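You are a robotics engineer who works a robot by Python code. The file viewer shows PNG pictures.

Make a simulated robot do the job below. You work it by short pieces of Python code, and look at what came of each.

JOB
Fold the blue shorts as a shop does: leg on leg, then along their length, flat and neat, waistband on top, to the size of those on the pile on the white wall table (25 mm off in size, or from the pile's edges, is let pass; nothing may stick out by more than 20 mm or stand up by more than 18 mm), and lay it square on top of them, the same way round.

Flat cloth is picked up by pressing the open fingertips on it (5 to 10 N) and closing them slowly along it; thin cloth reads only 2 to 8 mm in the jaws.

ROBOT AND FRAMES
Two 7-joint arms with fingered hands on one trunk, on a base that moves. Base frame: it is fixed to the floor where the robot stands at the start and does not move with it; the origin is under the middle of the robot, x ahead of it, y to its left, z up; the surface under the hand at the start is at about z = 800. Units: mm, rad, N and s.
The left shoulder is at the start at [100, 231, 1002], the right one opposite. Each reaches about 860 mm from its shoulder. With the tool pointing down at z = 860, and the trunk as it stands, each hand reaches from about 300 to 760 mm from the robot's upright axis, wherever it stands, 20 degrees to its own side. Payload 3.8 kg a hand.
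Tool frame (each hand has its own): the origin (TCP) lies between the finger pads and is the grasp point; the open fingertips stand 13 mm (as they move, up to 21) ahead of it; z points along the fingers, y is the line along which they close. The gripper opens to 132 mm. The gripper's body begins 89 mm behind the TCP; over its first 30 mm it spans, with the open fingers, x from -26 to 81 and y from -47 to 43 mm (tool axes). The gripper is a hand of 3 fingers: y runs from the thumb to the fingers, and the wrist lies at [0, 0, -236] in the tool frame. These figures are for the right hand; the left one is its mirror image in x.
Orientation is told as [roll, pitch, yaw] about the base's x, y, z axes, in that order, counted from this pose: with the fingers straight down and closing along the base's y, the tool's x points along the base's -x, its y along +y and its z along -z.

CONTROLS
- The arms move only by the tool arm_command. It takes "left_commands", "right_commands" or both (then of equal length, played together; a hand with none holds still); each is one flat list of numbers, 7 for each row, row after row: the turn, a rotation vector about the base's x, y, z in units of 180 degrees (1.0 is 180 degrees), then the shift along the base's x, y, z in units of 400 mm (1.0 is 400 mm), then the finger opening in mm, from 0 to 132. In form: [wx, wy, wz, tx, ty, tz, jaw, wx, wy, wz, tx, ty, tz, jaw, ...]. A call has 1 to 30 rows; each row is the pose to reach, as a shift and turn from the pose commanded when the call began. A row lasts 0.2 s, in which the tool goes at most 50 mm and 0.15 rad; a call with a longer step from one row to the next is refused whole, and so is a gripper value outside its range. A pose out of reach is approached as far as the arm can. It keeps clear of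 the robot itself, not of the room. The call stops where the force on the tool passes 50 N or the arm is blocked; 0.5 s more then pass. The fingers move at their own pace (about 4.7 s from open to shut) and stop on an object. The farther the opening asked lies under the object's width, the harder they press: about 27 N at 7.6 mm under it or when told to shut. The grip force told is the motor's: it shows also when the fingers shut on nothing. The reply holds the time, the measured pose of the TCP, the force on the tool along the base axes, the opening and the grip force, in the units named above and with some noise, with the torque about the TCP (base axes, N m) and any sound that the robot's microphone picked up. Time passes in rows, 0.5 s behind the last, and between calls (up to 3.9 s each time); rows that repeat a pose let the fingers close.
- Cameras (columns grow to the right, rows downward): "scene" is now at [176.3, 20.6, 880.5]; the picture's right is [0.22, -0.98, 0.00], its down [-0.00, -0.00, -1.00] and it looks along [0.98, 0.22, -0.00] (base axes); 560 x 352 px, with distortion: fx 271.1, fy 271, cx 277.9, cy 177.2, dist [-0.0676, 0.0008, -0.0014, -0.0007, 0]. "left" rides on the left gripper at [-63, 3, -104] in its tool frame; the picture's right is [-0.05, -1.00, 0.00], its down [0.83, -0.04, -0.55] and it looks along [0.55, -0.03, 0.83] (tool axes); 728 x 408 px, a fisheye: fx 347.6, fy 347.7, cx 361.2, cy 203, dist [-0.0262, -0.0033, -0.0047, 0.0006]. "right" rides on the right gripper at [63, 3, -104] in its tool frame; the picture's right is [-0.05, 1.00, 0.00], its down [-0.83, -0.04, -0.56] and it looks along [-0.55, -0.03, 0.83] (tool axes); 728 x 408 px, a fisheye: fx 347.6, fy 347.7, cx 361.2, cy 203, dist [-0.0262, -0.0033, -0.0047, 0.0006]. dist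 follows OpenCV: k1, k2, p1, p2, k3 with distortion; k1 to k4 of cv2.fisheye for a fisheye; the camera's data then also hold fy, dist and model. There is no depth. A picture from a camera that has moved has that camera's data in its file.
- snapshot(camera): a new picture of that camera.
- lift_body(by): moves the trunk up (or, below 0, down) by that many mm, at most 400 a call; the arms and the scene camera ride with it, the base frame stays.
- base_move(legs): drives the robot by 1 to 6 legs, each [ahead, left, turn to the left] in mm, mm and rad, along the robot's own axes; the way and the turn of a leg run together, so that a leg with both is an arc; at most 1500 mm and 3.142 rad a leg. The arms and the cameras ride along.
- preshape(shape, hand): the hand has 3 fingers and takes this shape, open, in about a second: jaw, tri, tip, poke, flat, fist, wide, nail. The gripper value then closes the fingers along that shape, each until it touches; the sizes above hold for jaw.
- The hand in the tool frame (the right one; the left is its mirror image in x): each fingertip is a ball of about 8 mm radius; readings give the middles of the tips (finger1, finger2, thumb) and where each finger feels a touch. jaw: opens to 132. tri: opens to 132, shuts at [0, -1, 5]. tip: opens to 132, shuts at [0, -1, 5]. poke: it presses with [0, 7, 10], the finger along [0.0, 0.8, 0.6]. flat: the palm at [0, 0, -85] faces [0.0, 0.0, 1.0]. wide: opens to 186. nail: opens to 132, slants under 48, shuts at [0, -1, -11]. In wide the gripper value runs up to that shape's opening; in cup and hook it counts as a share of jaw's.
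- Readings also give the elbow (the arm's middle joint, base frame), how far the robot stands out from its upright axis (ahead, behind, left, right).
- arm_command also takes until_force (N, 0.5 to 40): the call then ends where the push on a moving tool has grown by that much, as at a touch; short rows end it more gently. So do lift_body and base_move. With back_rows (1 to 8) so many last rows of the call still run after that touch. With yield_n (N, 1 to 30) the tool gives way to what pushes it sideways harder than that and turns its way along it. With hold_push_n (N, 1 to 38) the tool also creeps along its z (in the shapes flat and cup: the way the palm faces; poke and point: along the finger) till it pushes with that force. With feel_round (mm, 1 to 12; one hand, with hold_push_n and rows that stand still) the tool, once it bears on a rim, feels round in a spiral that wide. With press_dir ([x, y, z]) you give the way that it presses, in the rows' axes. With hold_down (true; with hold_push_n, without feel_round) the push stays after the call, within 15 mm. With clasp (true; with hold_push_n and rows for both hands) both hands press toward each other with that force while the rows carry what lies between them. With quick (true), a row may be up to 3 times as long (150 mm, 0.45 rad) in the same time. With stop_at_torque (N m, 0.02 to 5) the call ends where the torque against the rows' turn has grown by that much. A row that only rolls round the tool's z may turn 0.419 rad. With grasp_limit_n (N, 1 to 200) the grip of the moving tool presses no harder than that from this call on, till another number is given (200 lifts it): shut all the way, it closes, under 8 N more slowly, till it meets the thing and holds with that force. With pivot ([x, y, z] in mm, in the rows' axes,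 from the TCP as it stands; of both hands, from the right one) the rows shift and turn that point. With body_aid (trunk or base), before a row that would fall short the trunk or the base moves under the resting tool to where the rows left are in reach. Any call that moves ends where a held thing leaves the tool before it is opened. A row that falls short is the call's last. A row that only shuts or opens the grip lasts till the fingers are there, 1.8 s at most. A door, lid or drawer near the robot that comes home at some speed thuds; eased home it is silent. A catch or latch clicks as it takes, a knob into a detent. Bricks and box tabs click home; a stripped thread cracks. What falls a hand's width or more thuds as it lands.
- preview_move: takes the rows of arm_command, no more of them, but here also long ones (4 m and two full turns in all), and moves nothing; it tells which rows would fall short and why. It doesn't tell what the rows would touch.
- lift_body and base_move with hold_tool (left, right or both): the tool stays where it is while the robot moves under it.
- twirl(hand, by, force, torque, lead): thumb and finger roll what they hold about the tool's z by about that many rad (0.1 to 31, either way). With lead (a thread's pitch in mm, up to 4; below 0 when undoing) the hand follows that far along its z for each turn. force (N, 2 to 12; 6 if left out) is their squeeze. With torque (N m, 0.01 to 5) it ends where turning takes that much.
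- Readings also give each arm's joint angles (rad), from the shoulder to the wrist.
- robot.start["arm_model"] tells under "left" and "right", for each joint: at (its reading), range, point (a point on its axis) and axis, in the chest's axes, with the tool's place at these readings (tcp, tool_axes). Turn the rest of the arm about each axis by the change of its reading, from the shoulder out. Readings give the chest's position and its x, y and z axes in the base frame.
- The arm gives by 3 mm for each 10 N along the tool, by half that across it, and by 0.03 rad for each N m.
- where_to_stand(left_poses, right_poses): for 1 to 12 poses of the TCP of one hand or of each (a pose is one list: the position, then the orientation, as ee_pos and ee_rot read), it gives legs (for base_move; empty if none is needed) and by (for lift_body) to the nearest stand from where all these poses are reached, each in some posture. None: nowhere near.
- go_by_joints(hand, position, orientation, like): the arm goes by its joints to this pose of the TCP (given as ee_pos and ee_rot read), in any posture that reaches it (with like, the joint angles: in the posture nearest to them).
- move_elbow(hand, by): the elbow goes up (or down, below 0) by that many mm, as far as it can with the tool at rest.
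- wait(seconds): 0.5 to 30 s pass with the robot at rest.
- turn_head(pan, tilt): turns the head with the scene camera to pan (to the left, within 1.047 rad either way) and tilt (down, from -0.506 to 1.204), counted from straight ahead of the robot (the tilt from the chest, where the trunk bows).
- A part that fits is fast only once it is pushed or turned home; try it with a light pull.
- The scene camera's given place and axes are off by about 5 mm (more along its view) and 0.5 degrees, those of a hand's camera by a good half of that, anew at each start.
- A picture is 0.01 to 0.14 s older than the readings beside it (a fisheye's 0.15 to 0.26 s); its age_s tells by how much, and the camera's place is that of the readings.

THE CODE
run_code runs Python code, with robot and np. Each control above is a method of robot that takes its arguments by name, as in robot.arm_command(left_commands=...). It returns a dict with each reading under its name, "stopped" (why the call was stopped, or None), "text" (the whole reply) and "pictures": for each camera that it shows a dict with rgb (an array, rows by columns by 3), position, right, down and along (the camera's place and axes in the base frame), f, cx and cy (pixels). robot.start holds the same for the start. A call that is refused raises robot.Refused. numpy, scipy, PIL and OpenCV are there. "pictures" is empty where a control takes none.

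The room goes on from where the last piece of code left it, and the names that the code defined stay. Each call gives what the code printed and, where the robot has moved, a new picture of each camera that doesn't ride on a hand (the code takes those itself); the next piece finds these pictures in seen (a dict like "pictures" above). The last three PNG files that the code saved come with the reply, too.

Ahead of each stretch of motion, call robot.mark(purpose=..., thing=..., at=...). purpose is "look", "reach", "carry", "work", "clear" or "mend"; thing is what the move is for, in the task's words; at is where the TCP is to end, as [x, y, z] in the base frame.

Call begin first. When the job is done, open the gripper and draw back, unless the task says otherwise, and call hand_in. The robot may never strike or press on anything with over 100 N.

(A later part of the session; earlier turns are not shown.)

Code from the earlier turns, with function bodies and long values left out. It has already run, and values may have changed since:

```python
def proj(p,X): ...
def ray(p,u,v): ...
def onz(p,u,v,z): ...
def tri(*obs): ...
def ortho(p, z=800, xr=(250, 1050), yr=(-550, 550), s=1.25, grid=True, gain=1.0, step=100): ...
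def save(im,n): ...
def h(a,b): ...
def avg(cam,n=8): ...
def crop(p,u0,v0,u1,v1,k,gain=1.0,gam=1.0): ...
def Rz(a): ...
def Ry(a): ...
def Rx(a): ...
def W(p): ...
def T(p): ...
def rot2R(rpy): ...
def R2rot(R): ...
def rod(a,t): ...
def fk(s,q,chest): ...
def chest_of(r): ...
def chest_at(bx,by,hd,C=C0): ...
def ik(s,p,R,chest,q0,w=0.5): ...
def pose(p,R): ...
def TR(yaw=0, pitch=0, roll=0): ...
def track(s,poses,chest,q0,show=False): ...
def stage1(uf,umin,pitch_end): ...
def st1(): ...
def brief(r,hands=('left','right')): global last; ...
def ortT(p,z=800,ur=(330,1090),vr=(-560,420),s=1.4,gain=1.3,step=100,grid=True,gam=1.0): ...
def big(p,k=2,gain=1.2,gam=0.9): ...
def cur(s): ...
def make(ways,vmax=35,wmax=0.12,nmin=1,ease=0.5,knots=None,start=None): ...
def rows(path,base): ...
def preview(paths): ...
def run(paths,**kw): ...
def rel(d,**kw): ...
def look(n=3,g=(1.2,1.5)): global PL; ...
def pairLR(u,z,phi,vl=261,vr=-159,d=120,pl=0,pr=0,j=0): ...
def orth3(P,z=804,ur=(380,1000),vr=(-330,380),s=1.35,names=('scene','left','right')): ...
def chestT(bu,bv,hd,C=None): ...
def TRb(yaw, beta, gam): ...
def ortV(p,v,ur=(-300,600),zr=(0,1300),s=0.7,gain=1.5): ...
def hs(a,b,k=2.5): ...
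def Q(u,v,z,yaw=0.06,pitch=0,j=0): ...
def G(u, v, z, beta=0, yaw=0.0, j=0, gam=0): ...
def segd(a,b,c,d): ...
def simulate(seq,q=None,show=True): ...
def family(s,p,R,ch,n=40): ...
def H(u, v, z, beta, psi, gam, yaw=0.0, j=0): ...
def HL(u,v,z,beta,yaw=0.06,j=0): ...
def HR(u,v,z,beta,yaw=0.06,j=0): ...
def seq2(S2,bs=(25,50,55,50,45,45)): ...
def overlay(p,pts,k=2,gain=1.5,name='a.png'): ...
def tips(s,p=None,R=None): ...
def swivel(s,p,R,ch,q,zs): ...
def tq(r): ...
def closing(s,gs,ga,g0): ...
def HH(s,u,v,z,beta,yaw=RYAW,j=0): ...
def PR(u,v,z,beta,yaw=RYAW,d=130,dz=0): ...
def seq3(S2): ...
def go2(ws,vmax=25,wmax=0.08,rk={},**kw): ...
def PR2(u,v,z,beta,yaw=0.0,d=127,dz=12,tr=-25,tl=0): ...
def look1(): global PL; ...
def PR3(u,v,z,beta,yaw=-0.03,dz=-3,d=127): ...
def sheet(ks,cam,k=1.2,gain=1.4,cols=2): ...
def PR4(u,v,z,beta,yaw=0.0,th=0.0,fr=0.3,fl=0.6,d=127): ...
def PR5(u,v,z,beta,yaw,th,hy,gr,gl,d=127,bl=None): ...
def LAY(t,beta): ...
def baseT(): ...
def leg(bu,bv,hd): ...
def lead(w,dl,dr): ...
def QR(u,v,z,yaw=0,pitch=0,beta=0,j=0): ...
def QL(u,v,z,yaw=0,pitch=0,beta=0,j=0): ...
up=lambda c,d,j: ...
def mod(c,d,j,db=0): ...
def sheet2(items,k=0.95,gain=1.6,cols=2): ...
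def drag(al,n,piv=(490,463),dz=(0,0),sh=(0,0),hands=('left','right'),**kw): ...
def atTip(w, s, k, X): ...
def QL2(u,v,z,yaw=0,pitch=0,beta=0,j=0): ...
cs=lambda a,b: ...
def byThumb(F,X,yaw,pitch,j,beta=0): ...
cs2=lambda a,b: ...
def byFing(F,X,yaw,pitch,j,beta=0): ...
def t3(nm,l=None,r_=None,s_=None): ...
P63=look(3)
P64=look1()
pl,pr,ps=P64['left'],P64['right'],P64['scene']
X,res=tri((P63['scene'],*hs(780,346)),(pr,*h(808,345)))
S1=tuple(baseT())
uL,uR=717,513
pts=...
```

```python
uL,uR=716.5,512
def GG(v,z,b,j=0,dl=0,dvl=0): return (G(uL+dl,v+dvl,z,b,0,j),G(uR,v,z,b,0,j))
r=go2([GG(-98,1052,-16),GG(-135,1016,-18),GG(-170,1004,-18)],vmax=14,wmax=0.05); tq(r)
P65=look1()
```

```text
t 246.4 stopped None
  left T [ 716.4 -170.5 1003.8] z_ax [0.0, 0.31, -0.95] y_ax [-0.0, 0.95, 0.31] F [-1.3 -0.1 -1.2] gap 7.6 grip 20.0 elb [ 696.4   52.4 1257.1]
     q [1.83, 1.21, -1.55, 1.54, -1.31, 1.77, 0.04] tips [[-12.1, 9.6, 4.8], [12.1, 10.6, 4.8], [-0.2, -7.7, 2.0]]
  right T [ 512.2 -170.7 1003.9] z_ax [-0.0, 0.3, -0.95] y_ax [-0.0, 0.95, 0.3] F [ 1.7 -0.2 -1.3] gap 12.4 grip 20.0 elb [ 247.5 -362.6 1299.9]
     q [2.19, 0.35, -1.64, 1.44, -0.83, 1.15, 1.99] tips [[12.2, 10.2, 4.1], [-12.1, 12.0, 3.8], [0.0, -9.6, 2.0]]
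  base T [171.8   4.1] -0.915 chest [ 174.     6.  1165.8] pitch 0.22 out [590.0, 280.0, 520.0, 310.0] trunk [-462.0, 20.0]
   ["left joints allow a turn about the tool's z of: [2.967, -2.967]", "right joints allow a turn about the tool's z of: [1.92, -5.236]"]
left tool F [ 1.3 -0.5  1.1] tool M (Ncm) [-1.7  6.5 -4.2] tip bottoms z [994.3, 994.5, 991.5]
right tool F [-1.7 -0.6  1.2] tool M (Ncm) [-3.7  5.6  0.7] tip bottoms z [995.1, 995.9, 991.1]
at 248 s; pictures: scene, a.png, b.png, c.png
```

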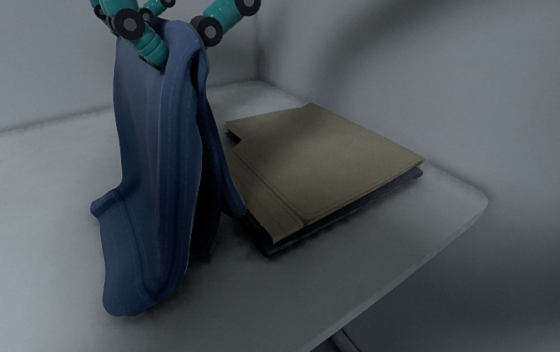

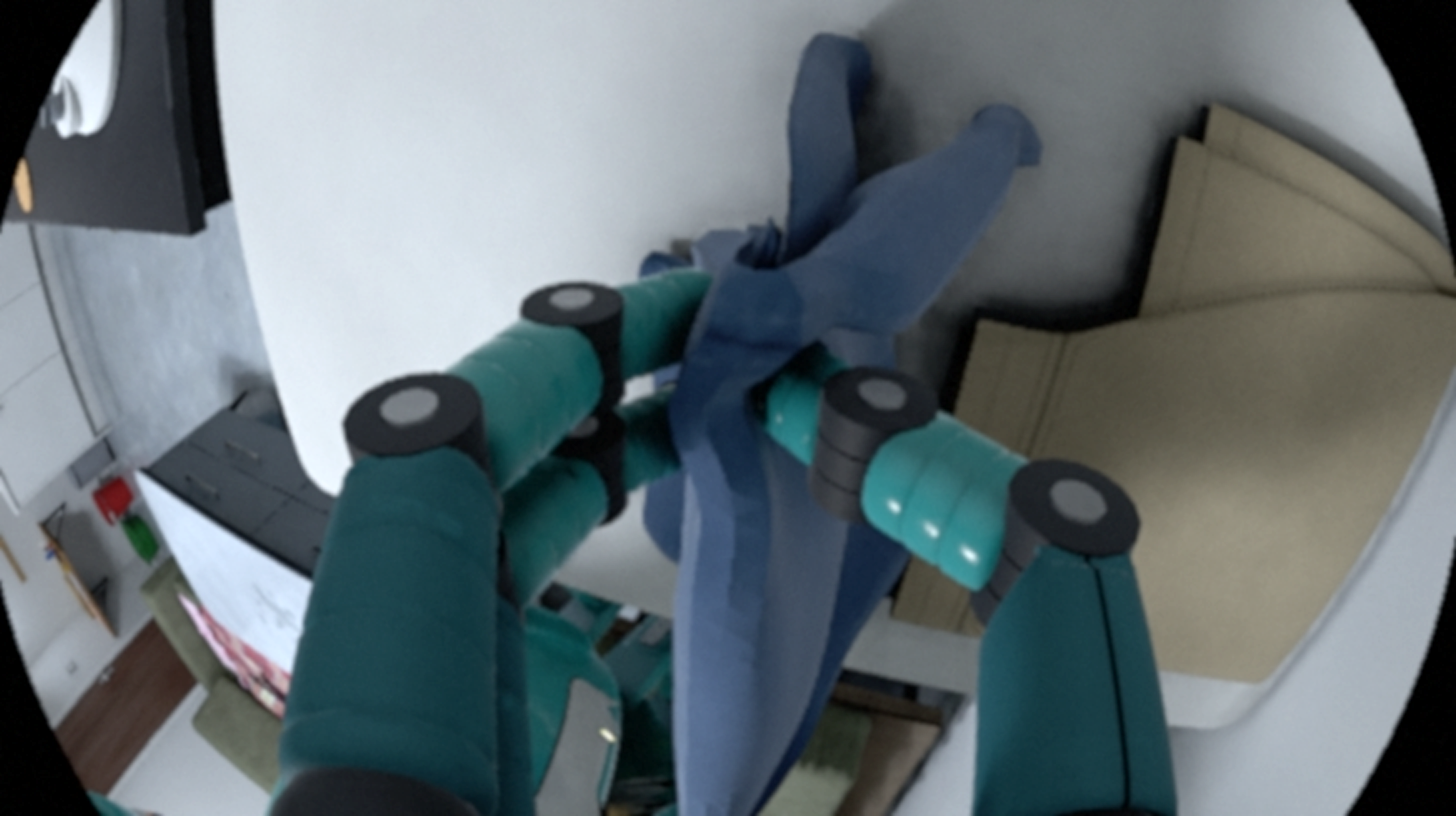

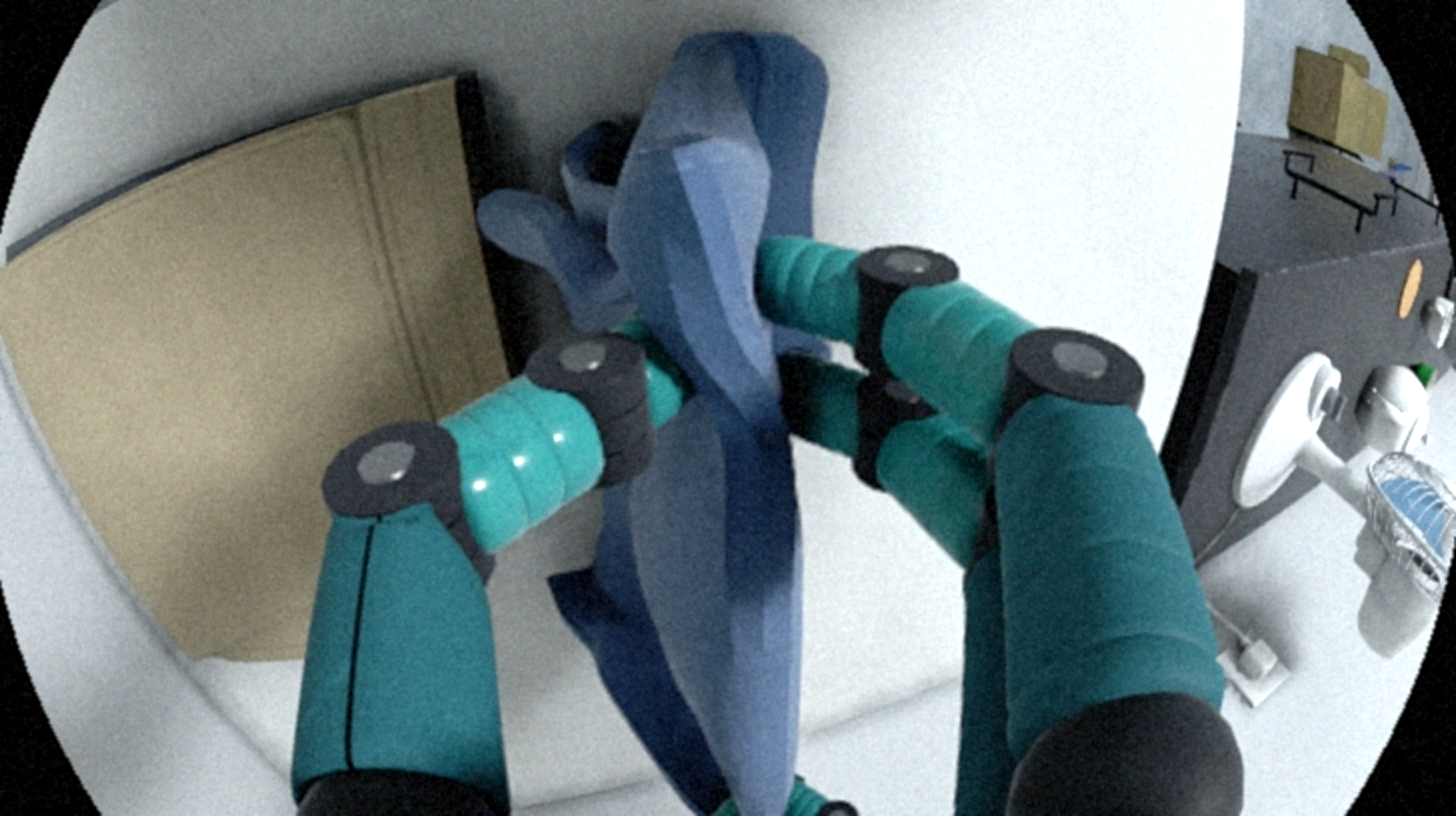

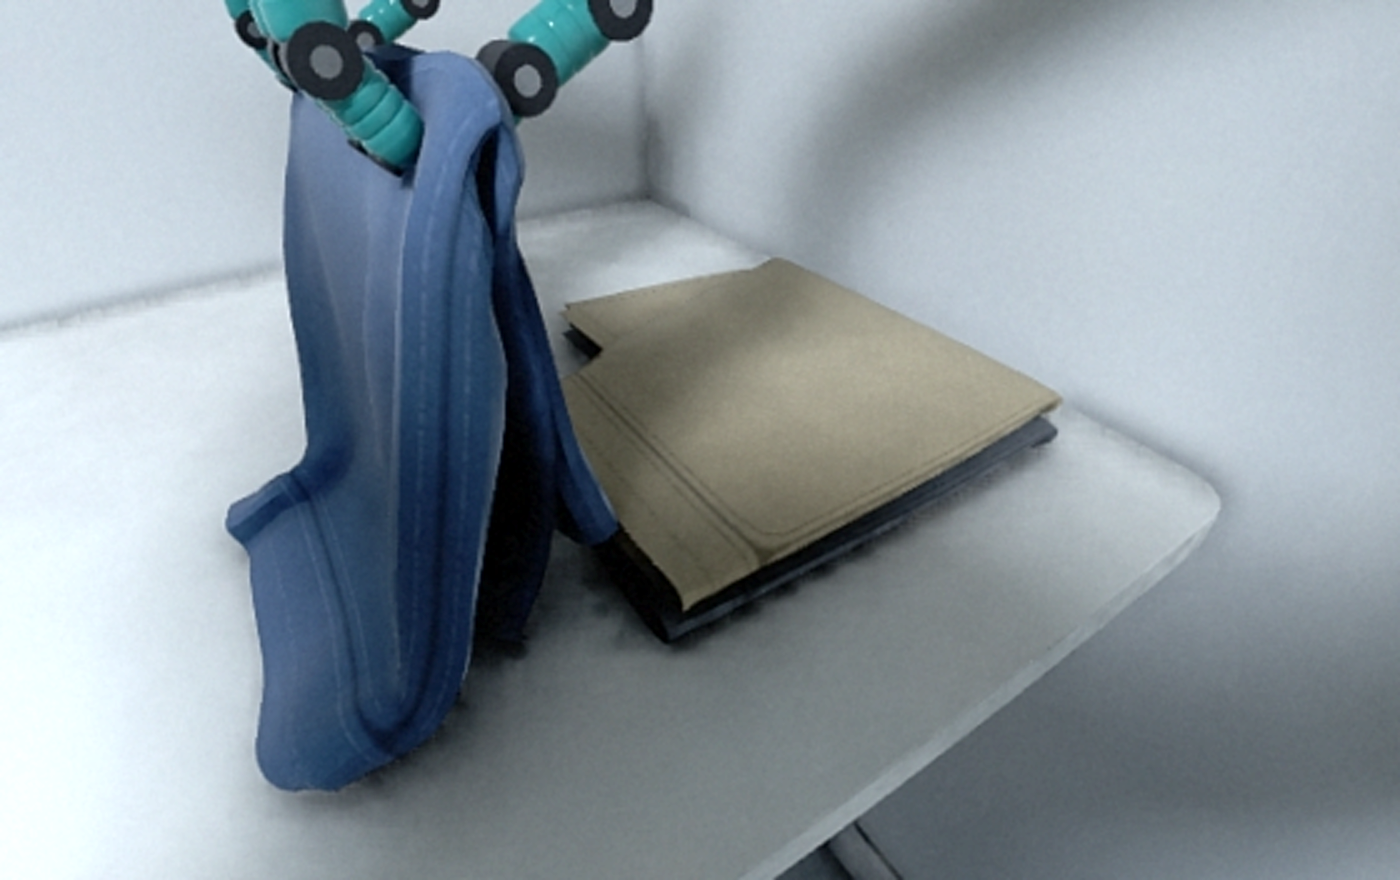

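```python
pl,pr,ps=P65['left'],P65['right'],P65['scene']
t3('up inner hem',r_=(478,212),s_=(618,530))
t3('up far hem',l=(1040,160),r_=(548,578))
t3('waist near',r_=(800,38),s_=(290,788))
t3('waist far',r_=(830,352),s_=(228,528))
```

```text
up inner hem [ 525.4 -220.   819.4] [[-1.1, -0.3], [-0.9, 0.0]]
up far hem [ 733.9 -235.4  826.3] [[-7.6, -1.7], [-5.1, 1.9]]
waist near [467.5 -77.1 826. ] [[0.2, 0.0], [0.2, 0.0]]
waist far [627.5 -62.4 818.6] [[-3.2, -0.9], [-3.3, -0.6]]
at 248 s; pictures: none, as the robot has not moved
```

```python
r=go2([GG(-195,992,-18),GG(-235,984,-15),GG(-275,974,-10)],vmax=13,wmax=0.05); tq(r)
P66=look1()
```

```text
t 255.2 stopped None
  left T [ 716.8 -275.   974.7] z_ax [-0.0, 0.17, -0.99] y_ax [0.0, 0.99, 0.17] F [-1.3  0.1 -1.5] gap 7.6 grip 20.2 elb [ 678.9  -19.9 1231. ]
     q [1.79, 0.97, -1.51, 1.23, -1.35, 1.64, -0.04] tips [[-12.1, 9.6, 4.8], [12.1, 10.6, 4.8], [-0.2, -8.6, 1.9]]
  right T [ 512.3 -274.5  974.1] z_ax [-0.0, 0.18, -0.98] y_ax [-0.0, 0.98, 0.18] F [ 2.6  0.2 -1.5] gap 12.4 grip 20.1 elb [ 232.6 -385.7 1287. ]
     q [2.13, 0.41, -1.73, 1.35, -0.93, 1.2, 1.84] tips [[12.2, 10.2, 4.1], [-12.1, 12.0, 3.8], [0.0, -9.6, 2.0]]
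  base T [171.9   4.1] -0.915 chest [ 174.     6.1 1165.8] pitch 0.22 out [640.0, 280.0, 460.0, 300.0] trunk [-462.0, 20.0]
   ["left joints allow a turn about the tool's z of: [2.967, -3.142]", "right joints allow a turn about the tool's z of: [1.745, -4.887]"]
left tool F [ 1.3 -0.2  1.5] tool M (Ncm) [-5.7 14.1 -2.6] tip bottoms z [963.6, 963.8, 963.3]
right tool F [-2.6 -0.1  1.5] tool M (Ncm) [-6.6 12.4  0.2] tip bottoms z [963.9, 964.5, 962.4]
at 256 s; pictures: scene, a.png, b.png, c.png
```

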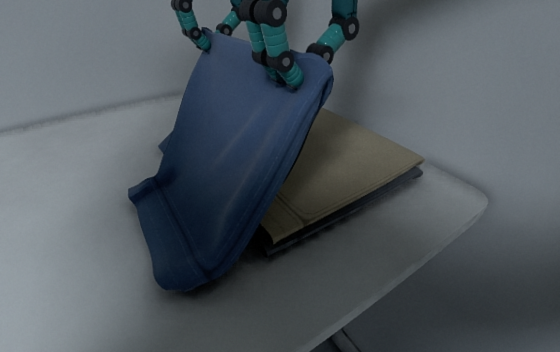

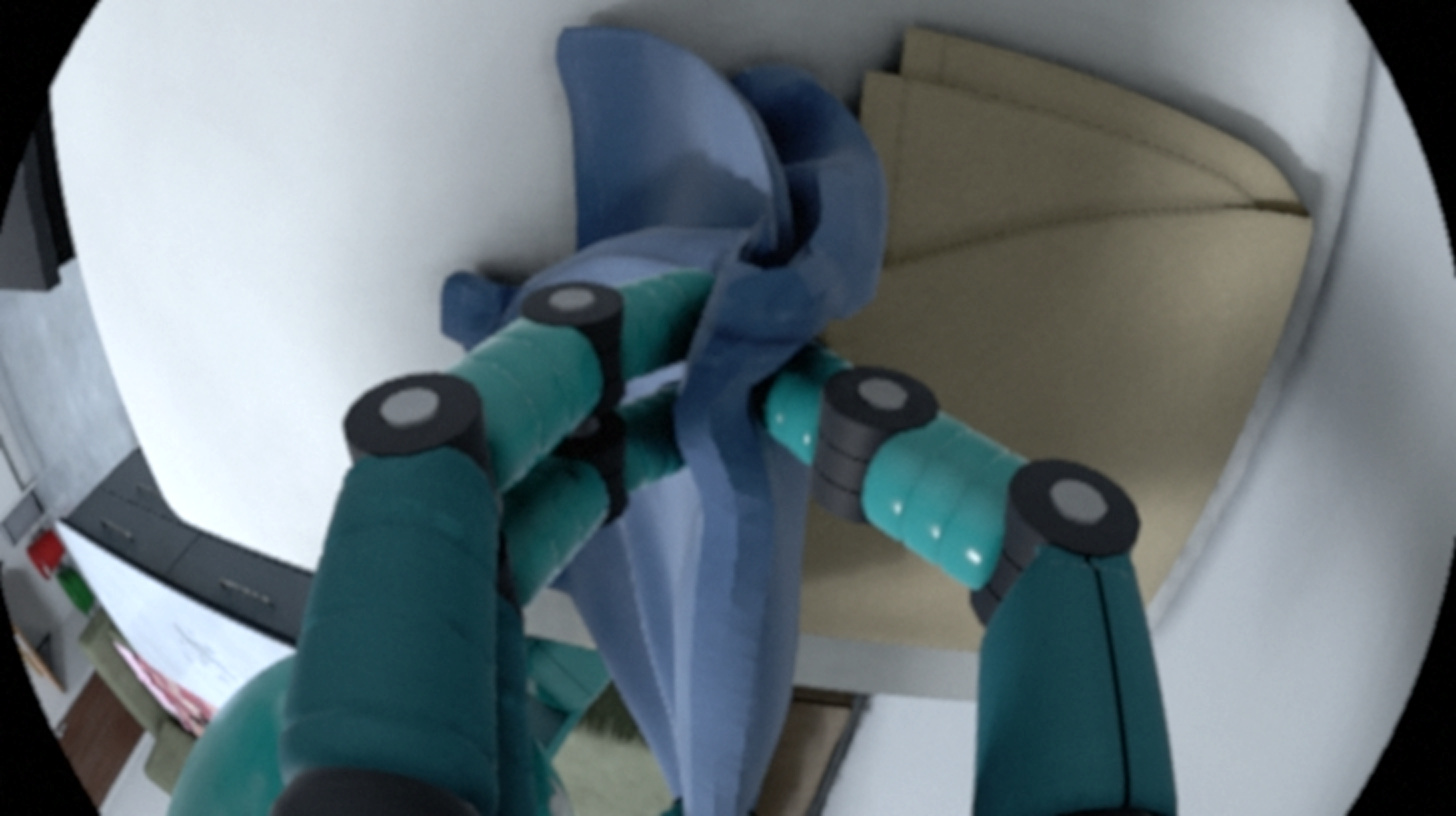

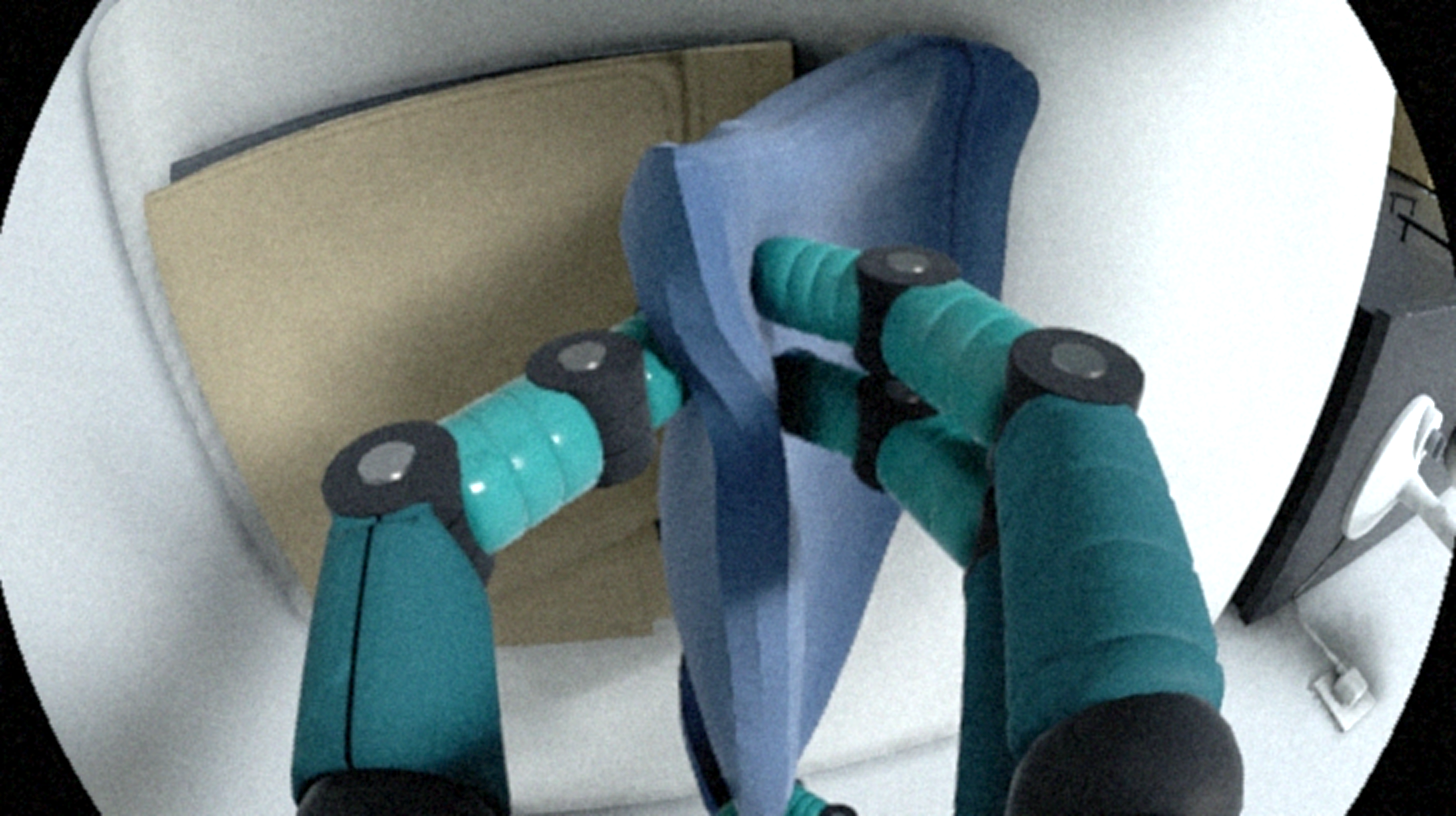

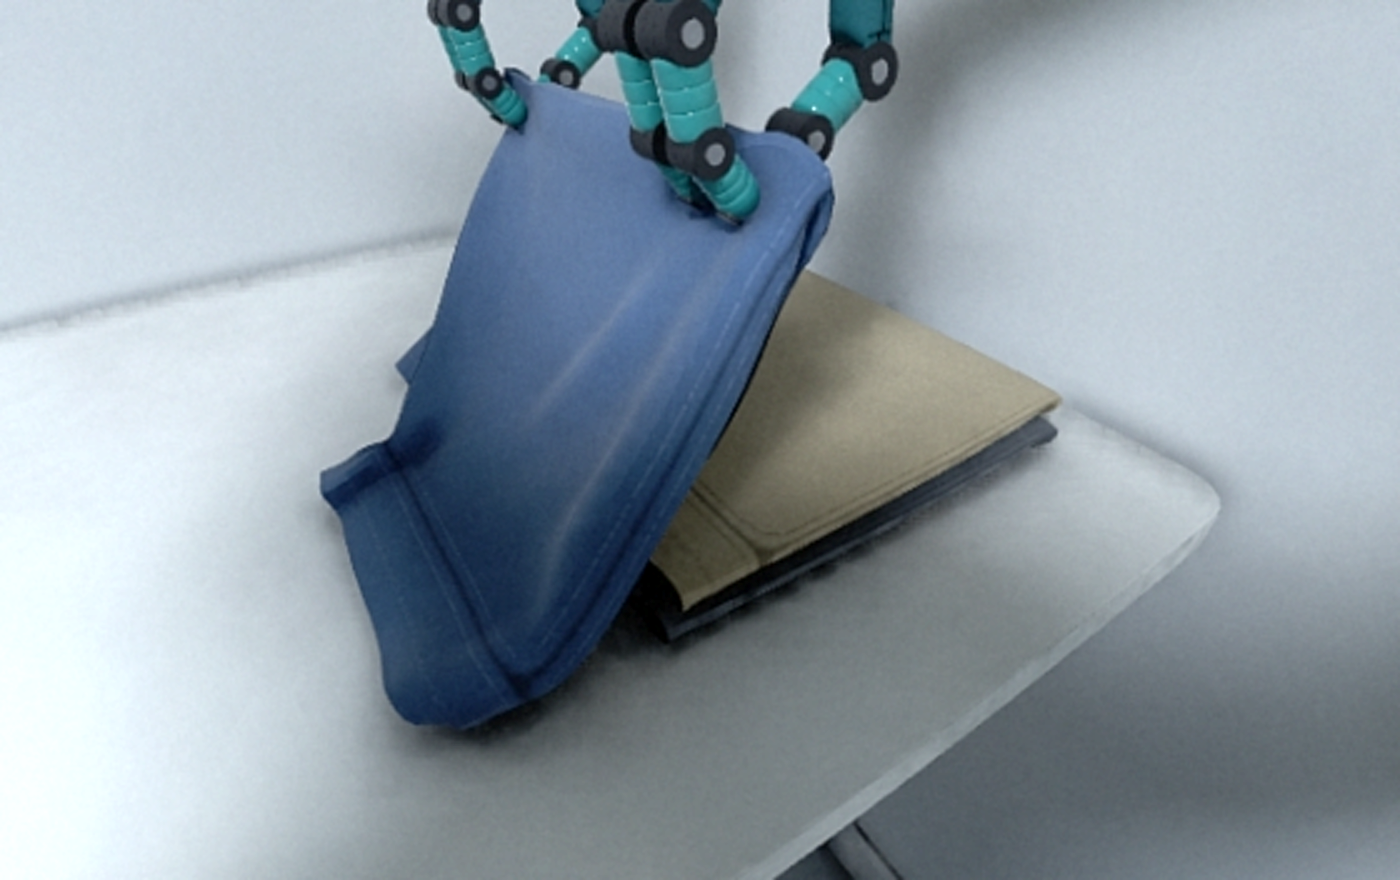

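```python
r=go2([GG(-330,953,-2),GG(-385,918,8),GG(-415,893,14)],vmax=14,wmax=0.05); tq(r)
P67=look1()
```

```text
t 264.6 stopped None
  left T [ 716.2 -414.3  893.4] z_ax [-0.0, -0.24, -0.97] y_ax [0.0, 0.97, -0.24] F [-1.8  0.7 -1. ] gap 7.2 grip 20.4 elb [ 657.   -67.4 1167.1]
     q [1.63, 0.76, -1.42, 0.97, -1.45, 1.17, -0.12] tips [[-12.1, 9.6, 4.8], [12.1, 10.6, 4.8], [-0.2, -8.6, 1.9]]
  right T [ 511.5 -415.1  893. ] z_ax [-0.0, -0.25, -0.97] y_ax [0.0, 0.97, -0.25] F [ 2.8  0.4 -0.6] gap 11.6 grip 19.7 elb [ 248.5 -379.7 1261. ]
     q [2.1, 0.34, -2.0, 1.26, -1.26, 1.09, 1.89] tips [[12.2, 9.9, 3.1], [-11.6, 10.9, 4.0], [-0.2, -10.2, 2.6]]
  base T [171.9   4.1] -0.915 chest [ 174.1    6.3 1165.8] pitch 0.219 out [710.0, 280.0, 410.0, 310.0] trunk [-462.0, 20.0]
   ["left joints allow a turn about the tool's z of: [2.793, -3.142]", "right joints allow a turn about the tool's z of: [1.396, -4.887]"]
left tool F [1.8 1.  0.8] tool M (Ncm) [1.2 7.2 3.3] tip bottoms z [878.4, 878.2, 885.7]
right tool F [-2.8  0.6  0.5] tool M (Ncm) [-10.9   7.    0.3] tip bottoms z [879.6, 878.4, 885.0]
at 265 s; pictures: scene, a.png, b.png, c.png
```

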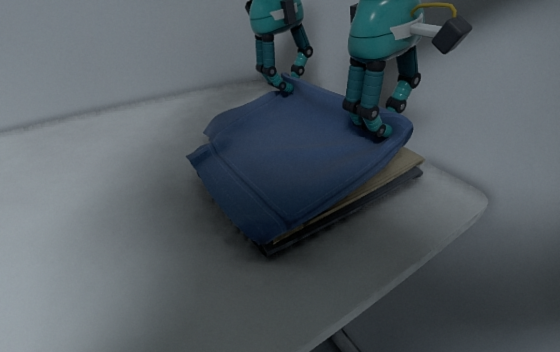

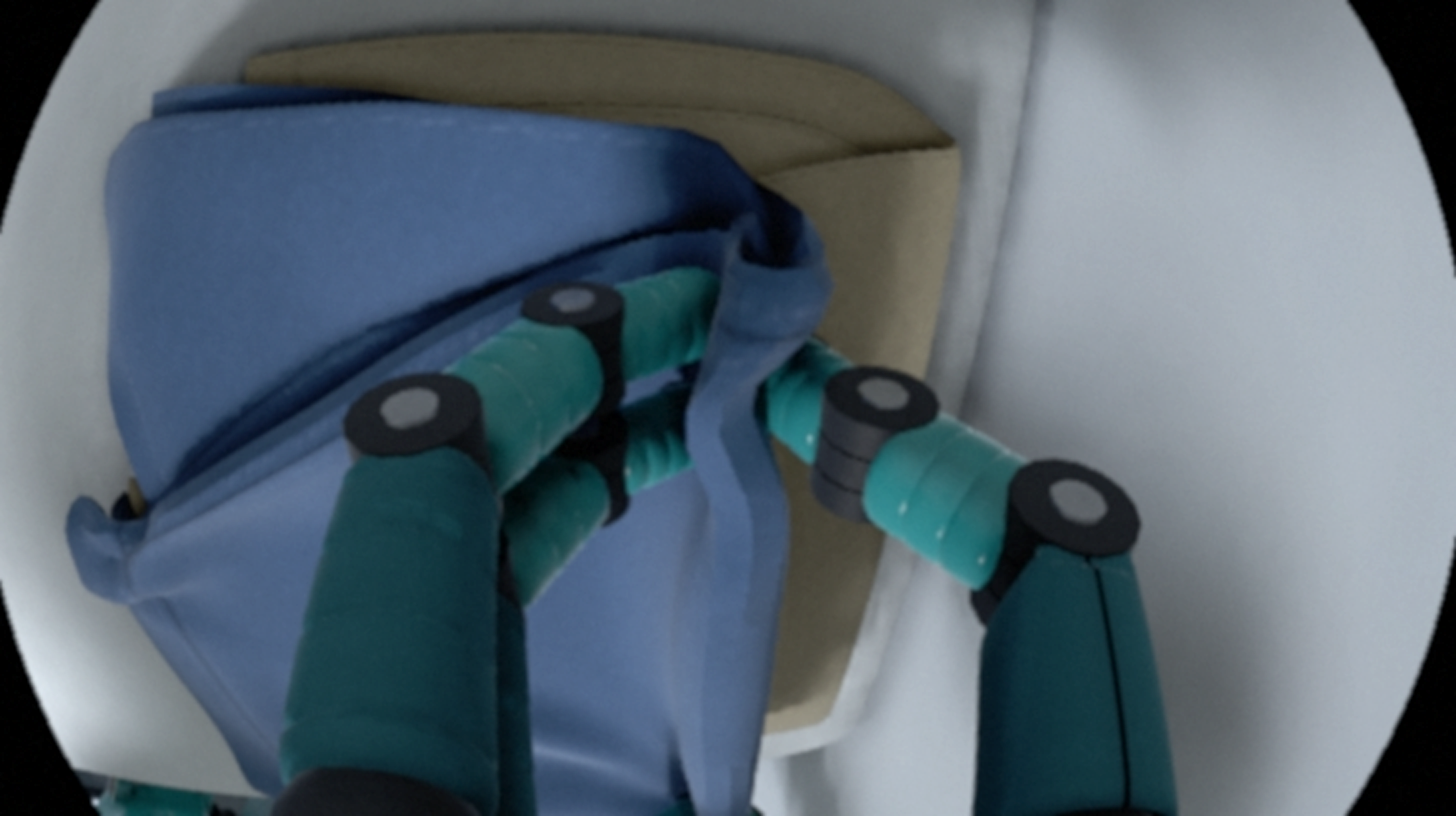

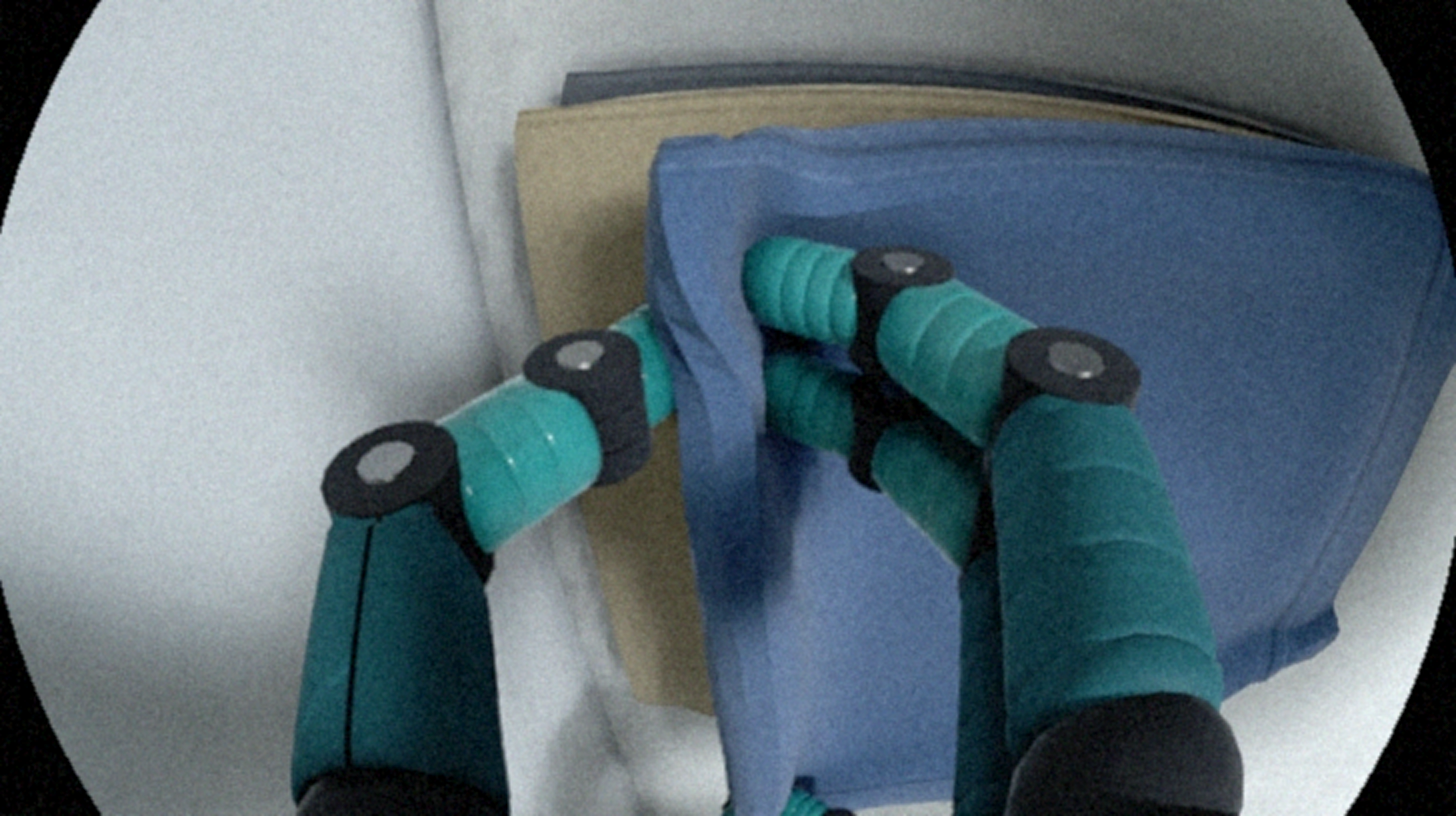

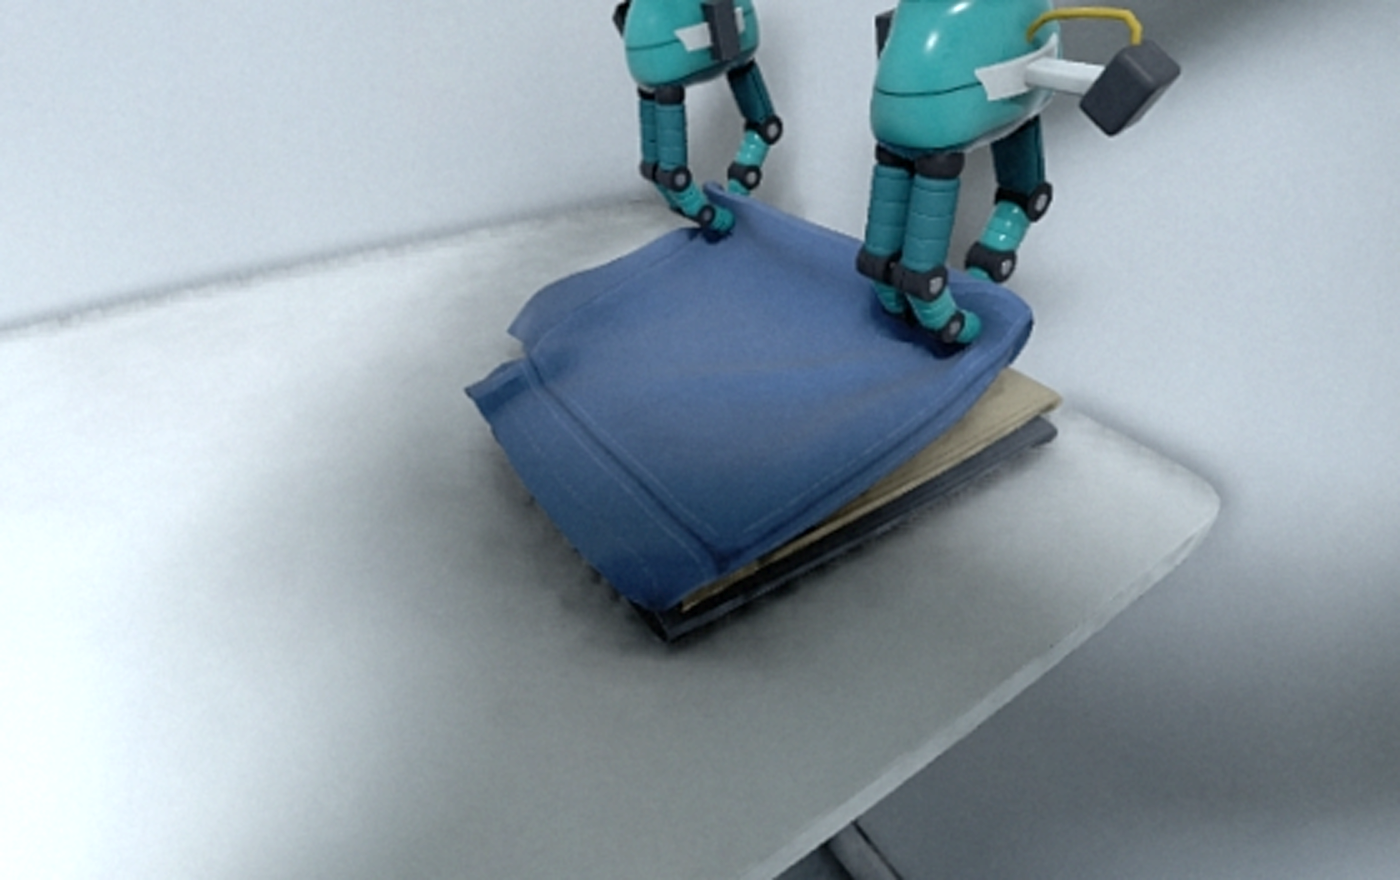

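```python
P67=look(3)
pl,pr,ps=P67['left'],P67['right'],P67['scene']
t3('waist far',l=(78,498),r_=(1335,635),s_=(466,388))
t3('waist far',l=(78,498),s_=(466,388))
t3('hem far top',l=(130,128),s_=(508,333))
print('waist near',[T(onz(ps,*hs(660,610),z)).round().tolist() for z in (822,830,838)])
print('waist mid',[T(onz(ps,*hs(560,535),z)).round().tolist() for z in (822,830,838)])
for nm,l in [('top leg corner',(130,128)),('top leg hem',(106,190)),('top leg hem2',(112,400)),('bot leg corner',(153,93)),('pile low hem',(245,58)),('pile fold far',(960,150)),('pile waist far',(133,480)),('leg side',(440,103)),('leg side',(680,130))]:
    print(nm,[T(onz(pl,*h(*l),z)).round().tolist() for z in (820,830,840)])
save(ortT(pl,828,(420,820),(-550,-150),2.2,1.5,50),'a.png')
save(ortT(pr,832,(420,820),(-550,-150),2.2,1.7,50),'b.png')
save(ortT(ps,832,(420,820),(-550,-150),2.2,1.7,50),'c.png')
```

```text
waist far [ 645.8 -189.5  836. ] [[-6.4, 13.1], [-11.9, 1.9], [-1.4, 4.9]]
waist far [ 655.8 -198.   834. ] [[-4.4, 0.1], [2.7, 1.2]]
hem far top [ 766.3 -256.3  807.7] [[-3.0, -0.5], [1.1, 0.5]]
waist near [[472.0, -212.0, 822.0], [466.0, -209.0, 830.0], [460.0, -206.0, 838.0]]
waist mid [[533.0, -196.0, 822.0], [525.0, -194.0, 830.0], [516.0, -191.0, 838.0]]
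top leg corner [[766.0, -267.0, 820.0], [767.0, -274.0, 830.0], [768.0, -281.0, 840.0]]
top leg hem [[751.0, -254.0, 820.0], [753.0, -261.0, 830.0], [754.0, -269.0, 840.0]]
top leg hem2 [[684.0, -230.0, 820.0], [689.0, -239.0, 830.0], [695.0, -248.0, 840.0]]
bot leg corner [[774.0, -277.0, 820.0], [774.0, -283.0, 830.0], [774.0, -289.0, 840.0]]
pile low hem [[776.0, -308.0, 820.0], [776.0, -312.0, 830.0], [776.0, -317.0, 840.0]]
pile fold far [[741.0, -504.0, 820.0], [743.0, -497.0, 830.0], [745.0, -490.0, 840.0]]
pile waist far [[651.0, -223.0, 820.0], [658.0, -233.0, 830.0], [666.0, -242.0, 840.0]]
leg side [[755.0, -360.0, 820.0], [756.0, -361.0, 830.0], [758.0, -363.0, 840.0]]
leg side [[744.0, -420.0, 820.0], [746.0, -418.0, 830.0], [748.0, -416.0, 840.0]]
at 265 s; pictures: a.png, b.png, c.png
```

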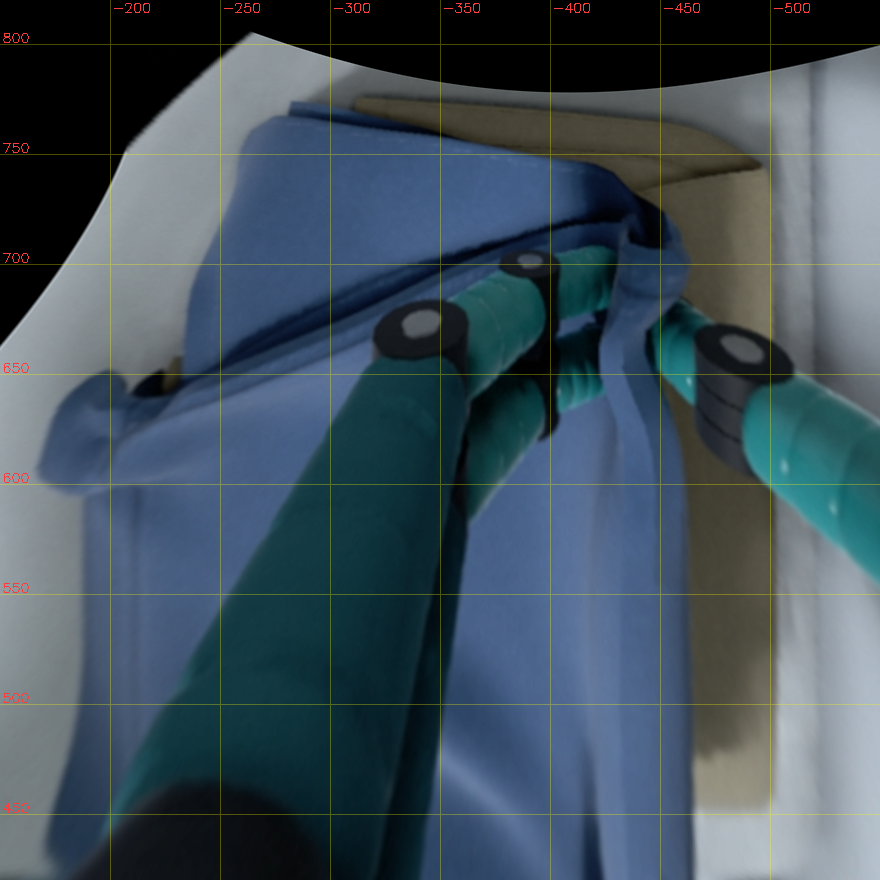

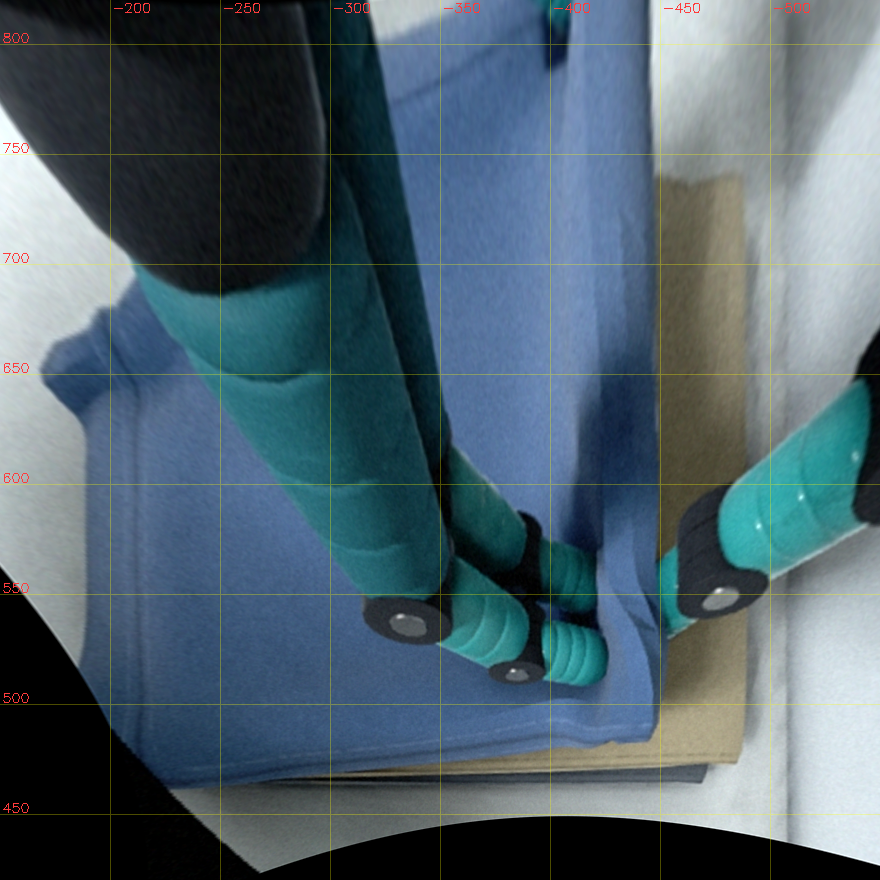

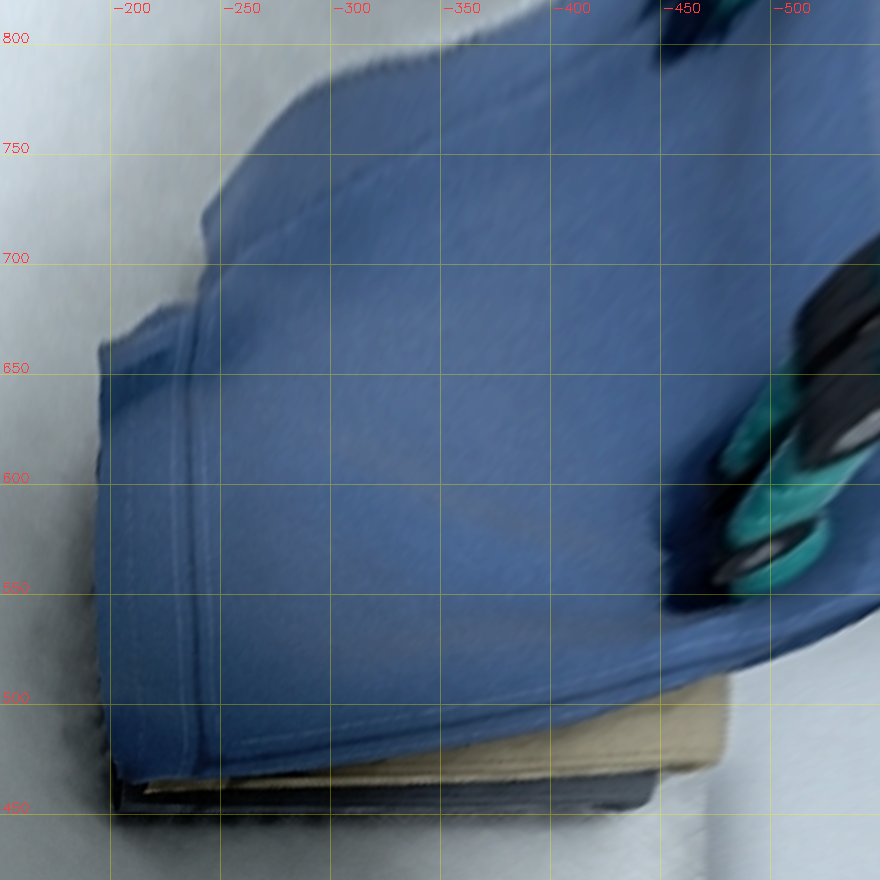

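```python
p0,R0_=cur('right')
for nm,r_,s_ in [('thumb mid knuckle',(385,460),(1040,200)),('thumb dist knuckle',(580,355),(1005,265)),('fing mid',(1075,358),(933,285)),('fing dist',(903,263),(955,327))]:
    X,res=tri((pr,*h(*r_)),(ps,*hs(*s_))); print(nm,(R0_.T@(X-p0)).round(),T(X).round(),res)
for nm,p,pt in [('wall junction L',pl,(1020,150)),('L2',pl,(975,370)),('R',pr,(445,100)),('R2',pr,(470,240))]:
    print(nm,T(onz(p,*h(*pt),801)).round())
print(T(onz(ps,*hs(1200,468),801)).round(),T(onz(ps,*hs(1100,415),801)).round())
```

```text
thumb mid knuckle [  6. -49. -33.] [ 505. -455.  937.] [array([1.3, 3.3]), array([0.7, 0.4])]
thumb dist knuckle [  9. -22. -10.] [ 503. -434.  908.] [array([1.3, 3. ]), array([0.7, 0.4])]
fing mid [ 21.  45. -37.] [ 490. -362.  917.] [array([0.2, 0.9]), array([0.1, 0.2])]
fing dist [21. 30. -6.] [ 490. -385.  892.] [array([0.5, 1.3]), array([0.3, 0.2])]
wall junction L [ 739. -542.  801.]
L2 [ 649. -544.  801.]
R [ 471. -532.  801.]
R2 [ 522. -532.  801.]
[ 407. -532.  801.] [ 472. -533.  801.]
at 265 s; pictures: none, as the robot has not moved
```

```python
r=go2([GG(-436,878,14),GG(-451,863,13)],vmax=9,wmax=0.05); tq(r)
P68=look(3)
pl,pr,ps=P68['left'],P68['right'],P68['scene']
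```

```text
t 267.2 stopped None
  left T [ 715.8 -450.1  864.3] z_ax [0.01, -0.23, -0.97] y_ax [-0.0, 0.97, -0.23] F [-1.5  1.5  1.4] gap 7.2 grip 19.2 elb [ 606.3 -122.4 1141. ]
     q [1.63, 0.51, -1.41, 0.56, -1.43, 1.18, -0.29] tips [[-12.1, 9.6, 4.8], [12.1, 10.6, 4.8], [-0.2, -8.6, 1.9]]
  right T [ 512.2 -449.6  864.6] z_ax [0.0, -0.22, -0.98] y_ax [0.0, 0.98, -0.22] F [2.8 2.1 1.7] gap 11.6 grip 19.8 elb [ 246.1 -391.5 1230. ]
     q [2.0, 0.34, -2.0, 1.13, -1.26, 1.08, 1.76] tips [[12.2, 9.9, 3.1], [-11.6, 10.9, 4.0], [0.1, -10.5, 2.5]]
  base T [171.8   4.1] -0.915 chest [ 173.7    6.9 1166. ] pitch 0.218 out [740.0, 280.0, 340.0, 310.0] trunk [-462.0, 20.0]
   ["left joints allow a turn about the tool's z of: [2.618, -3.316]", "right joints allow a turn about the tool's z of: [1.396, -4.712]"]
left tool F [ 1.5  1.2 -1.7] tool M (Ncm) [-9.2  9.8  2.9] tip bottoms z [849.5, 849.2, 856.4]
right tool F [-2.8  1.6 -2.1] tool M (Ncm) [-7.8  6.4  0.6] tip bottoms z [851.4, 850.3, 856.5]
at 267 s; pictures: scene, a.png, b.png, c.png
```

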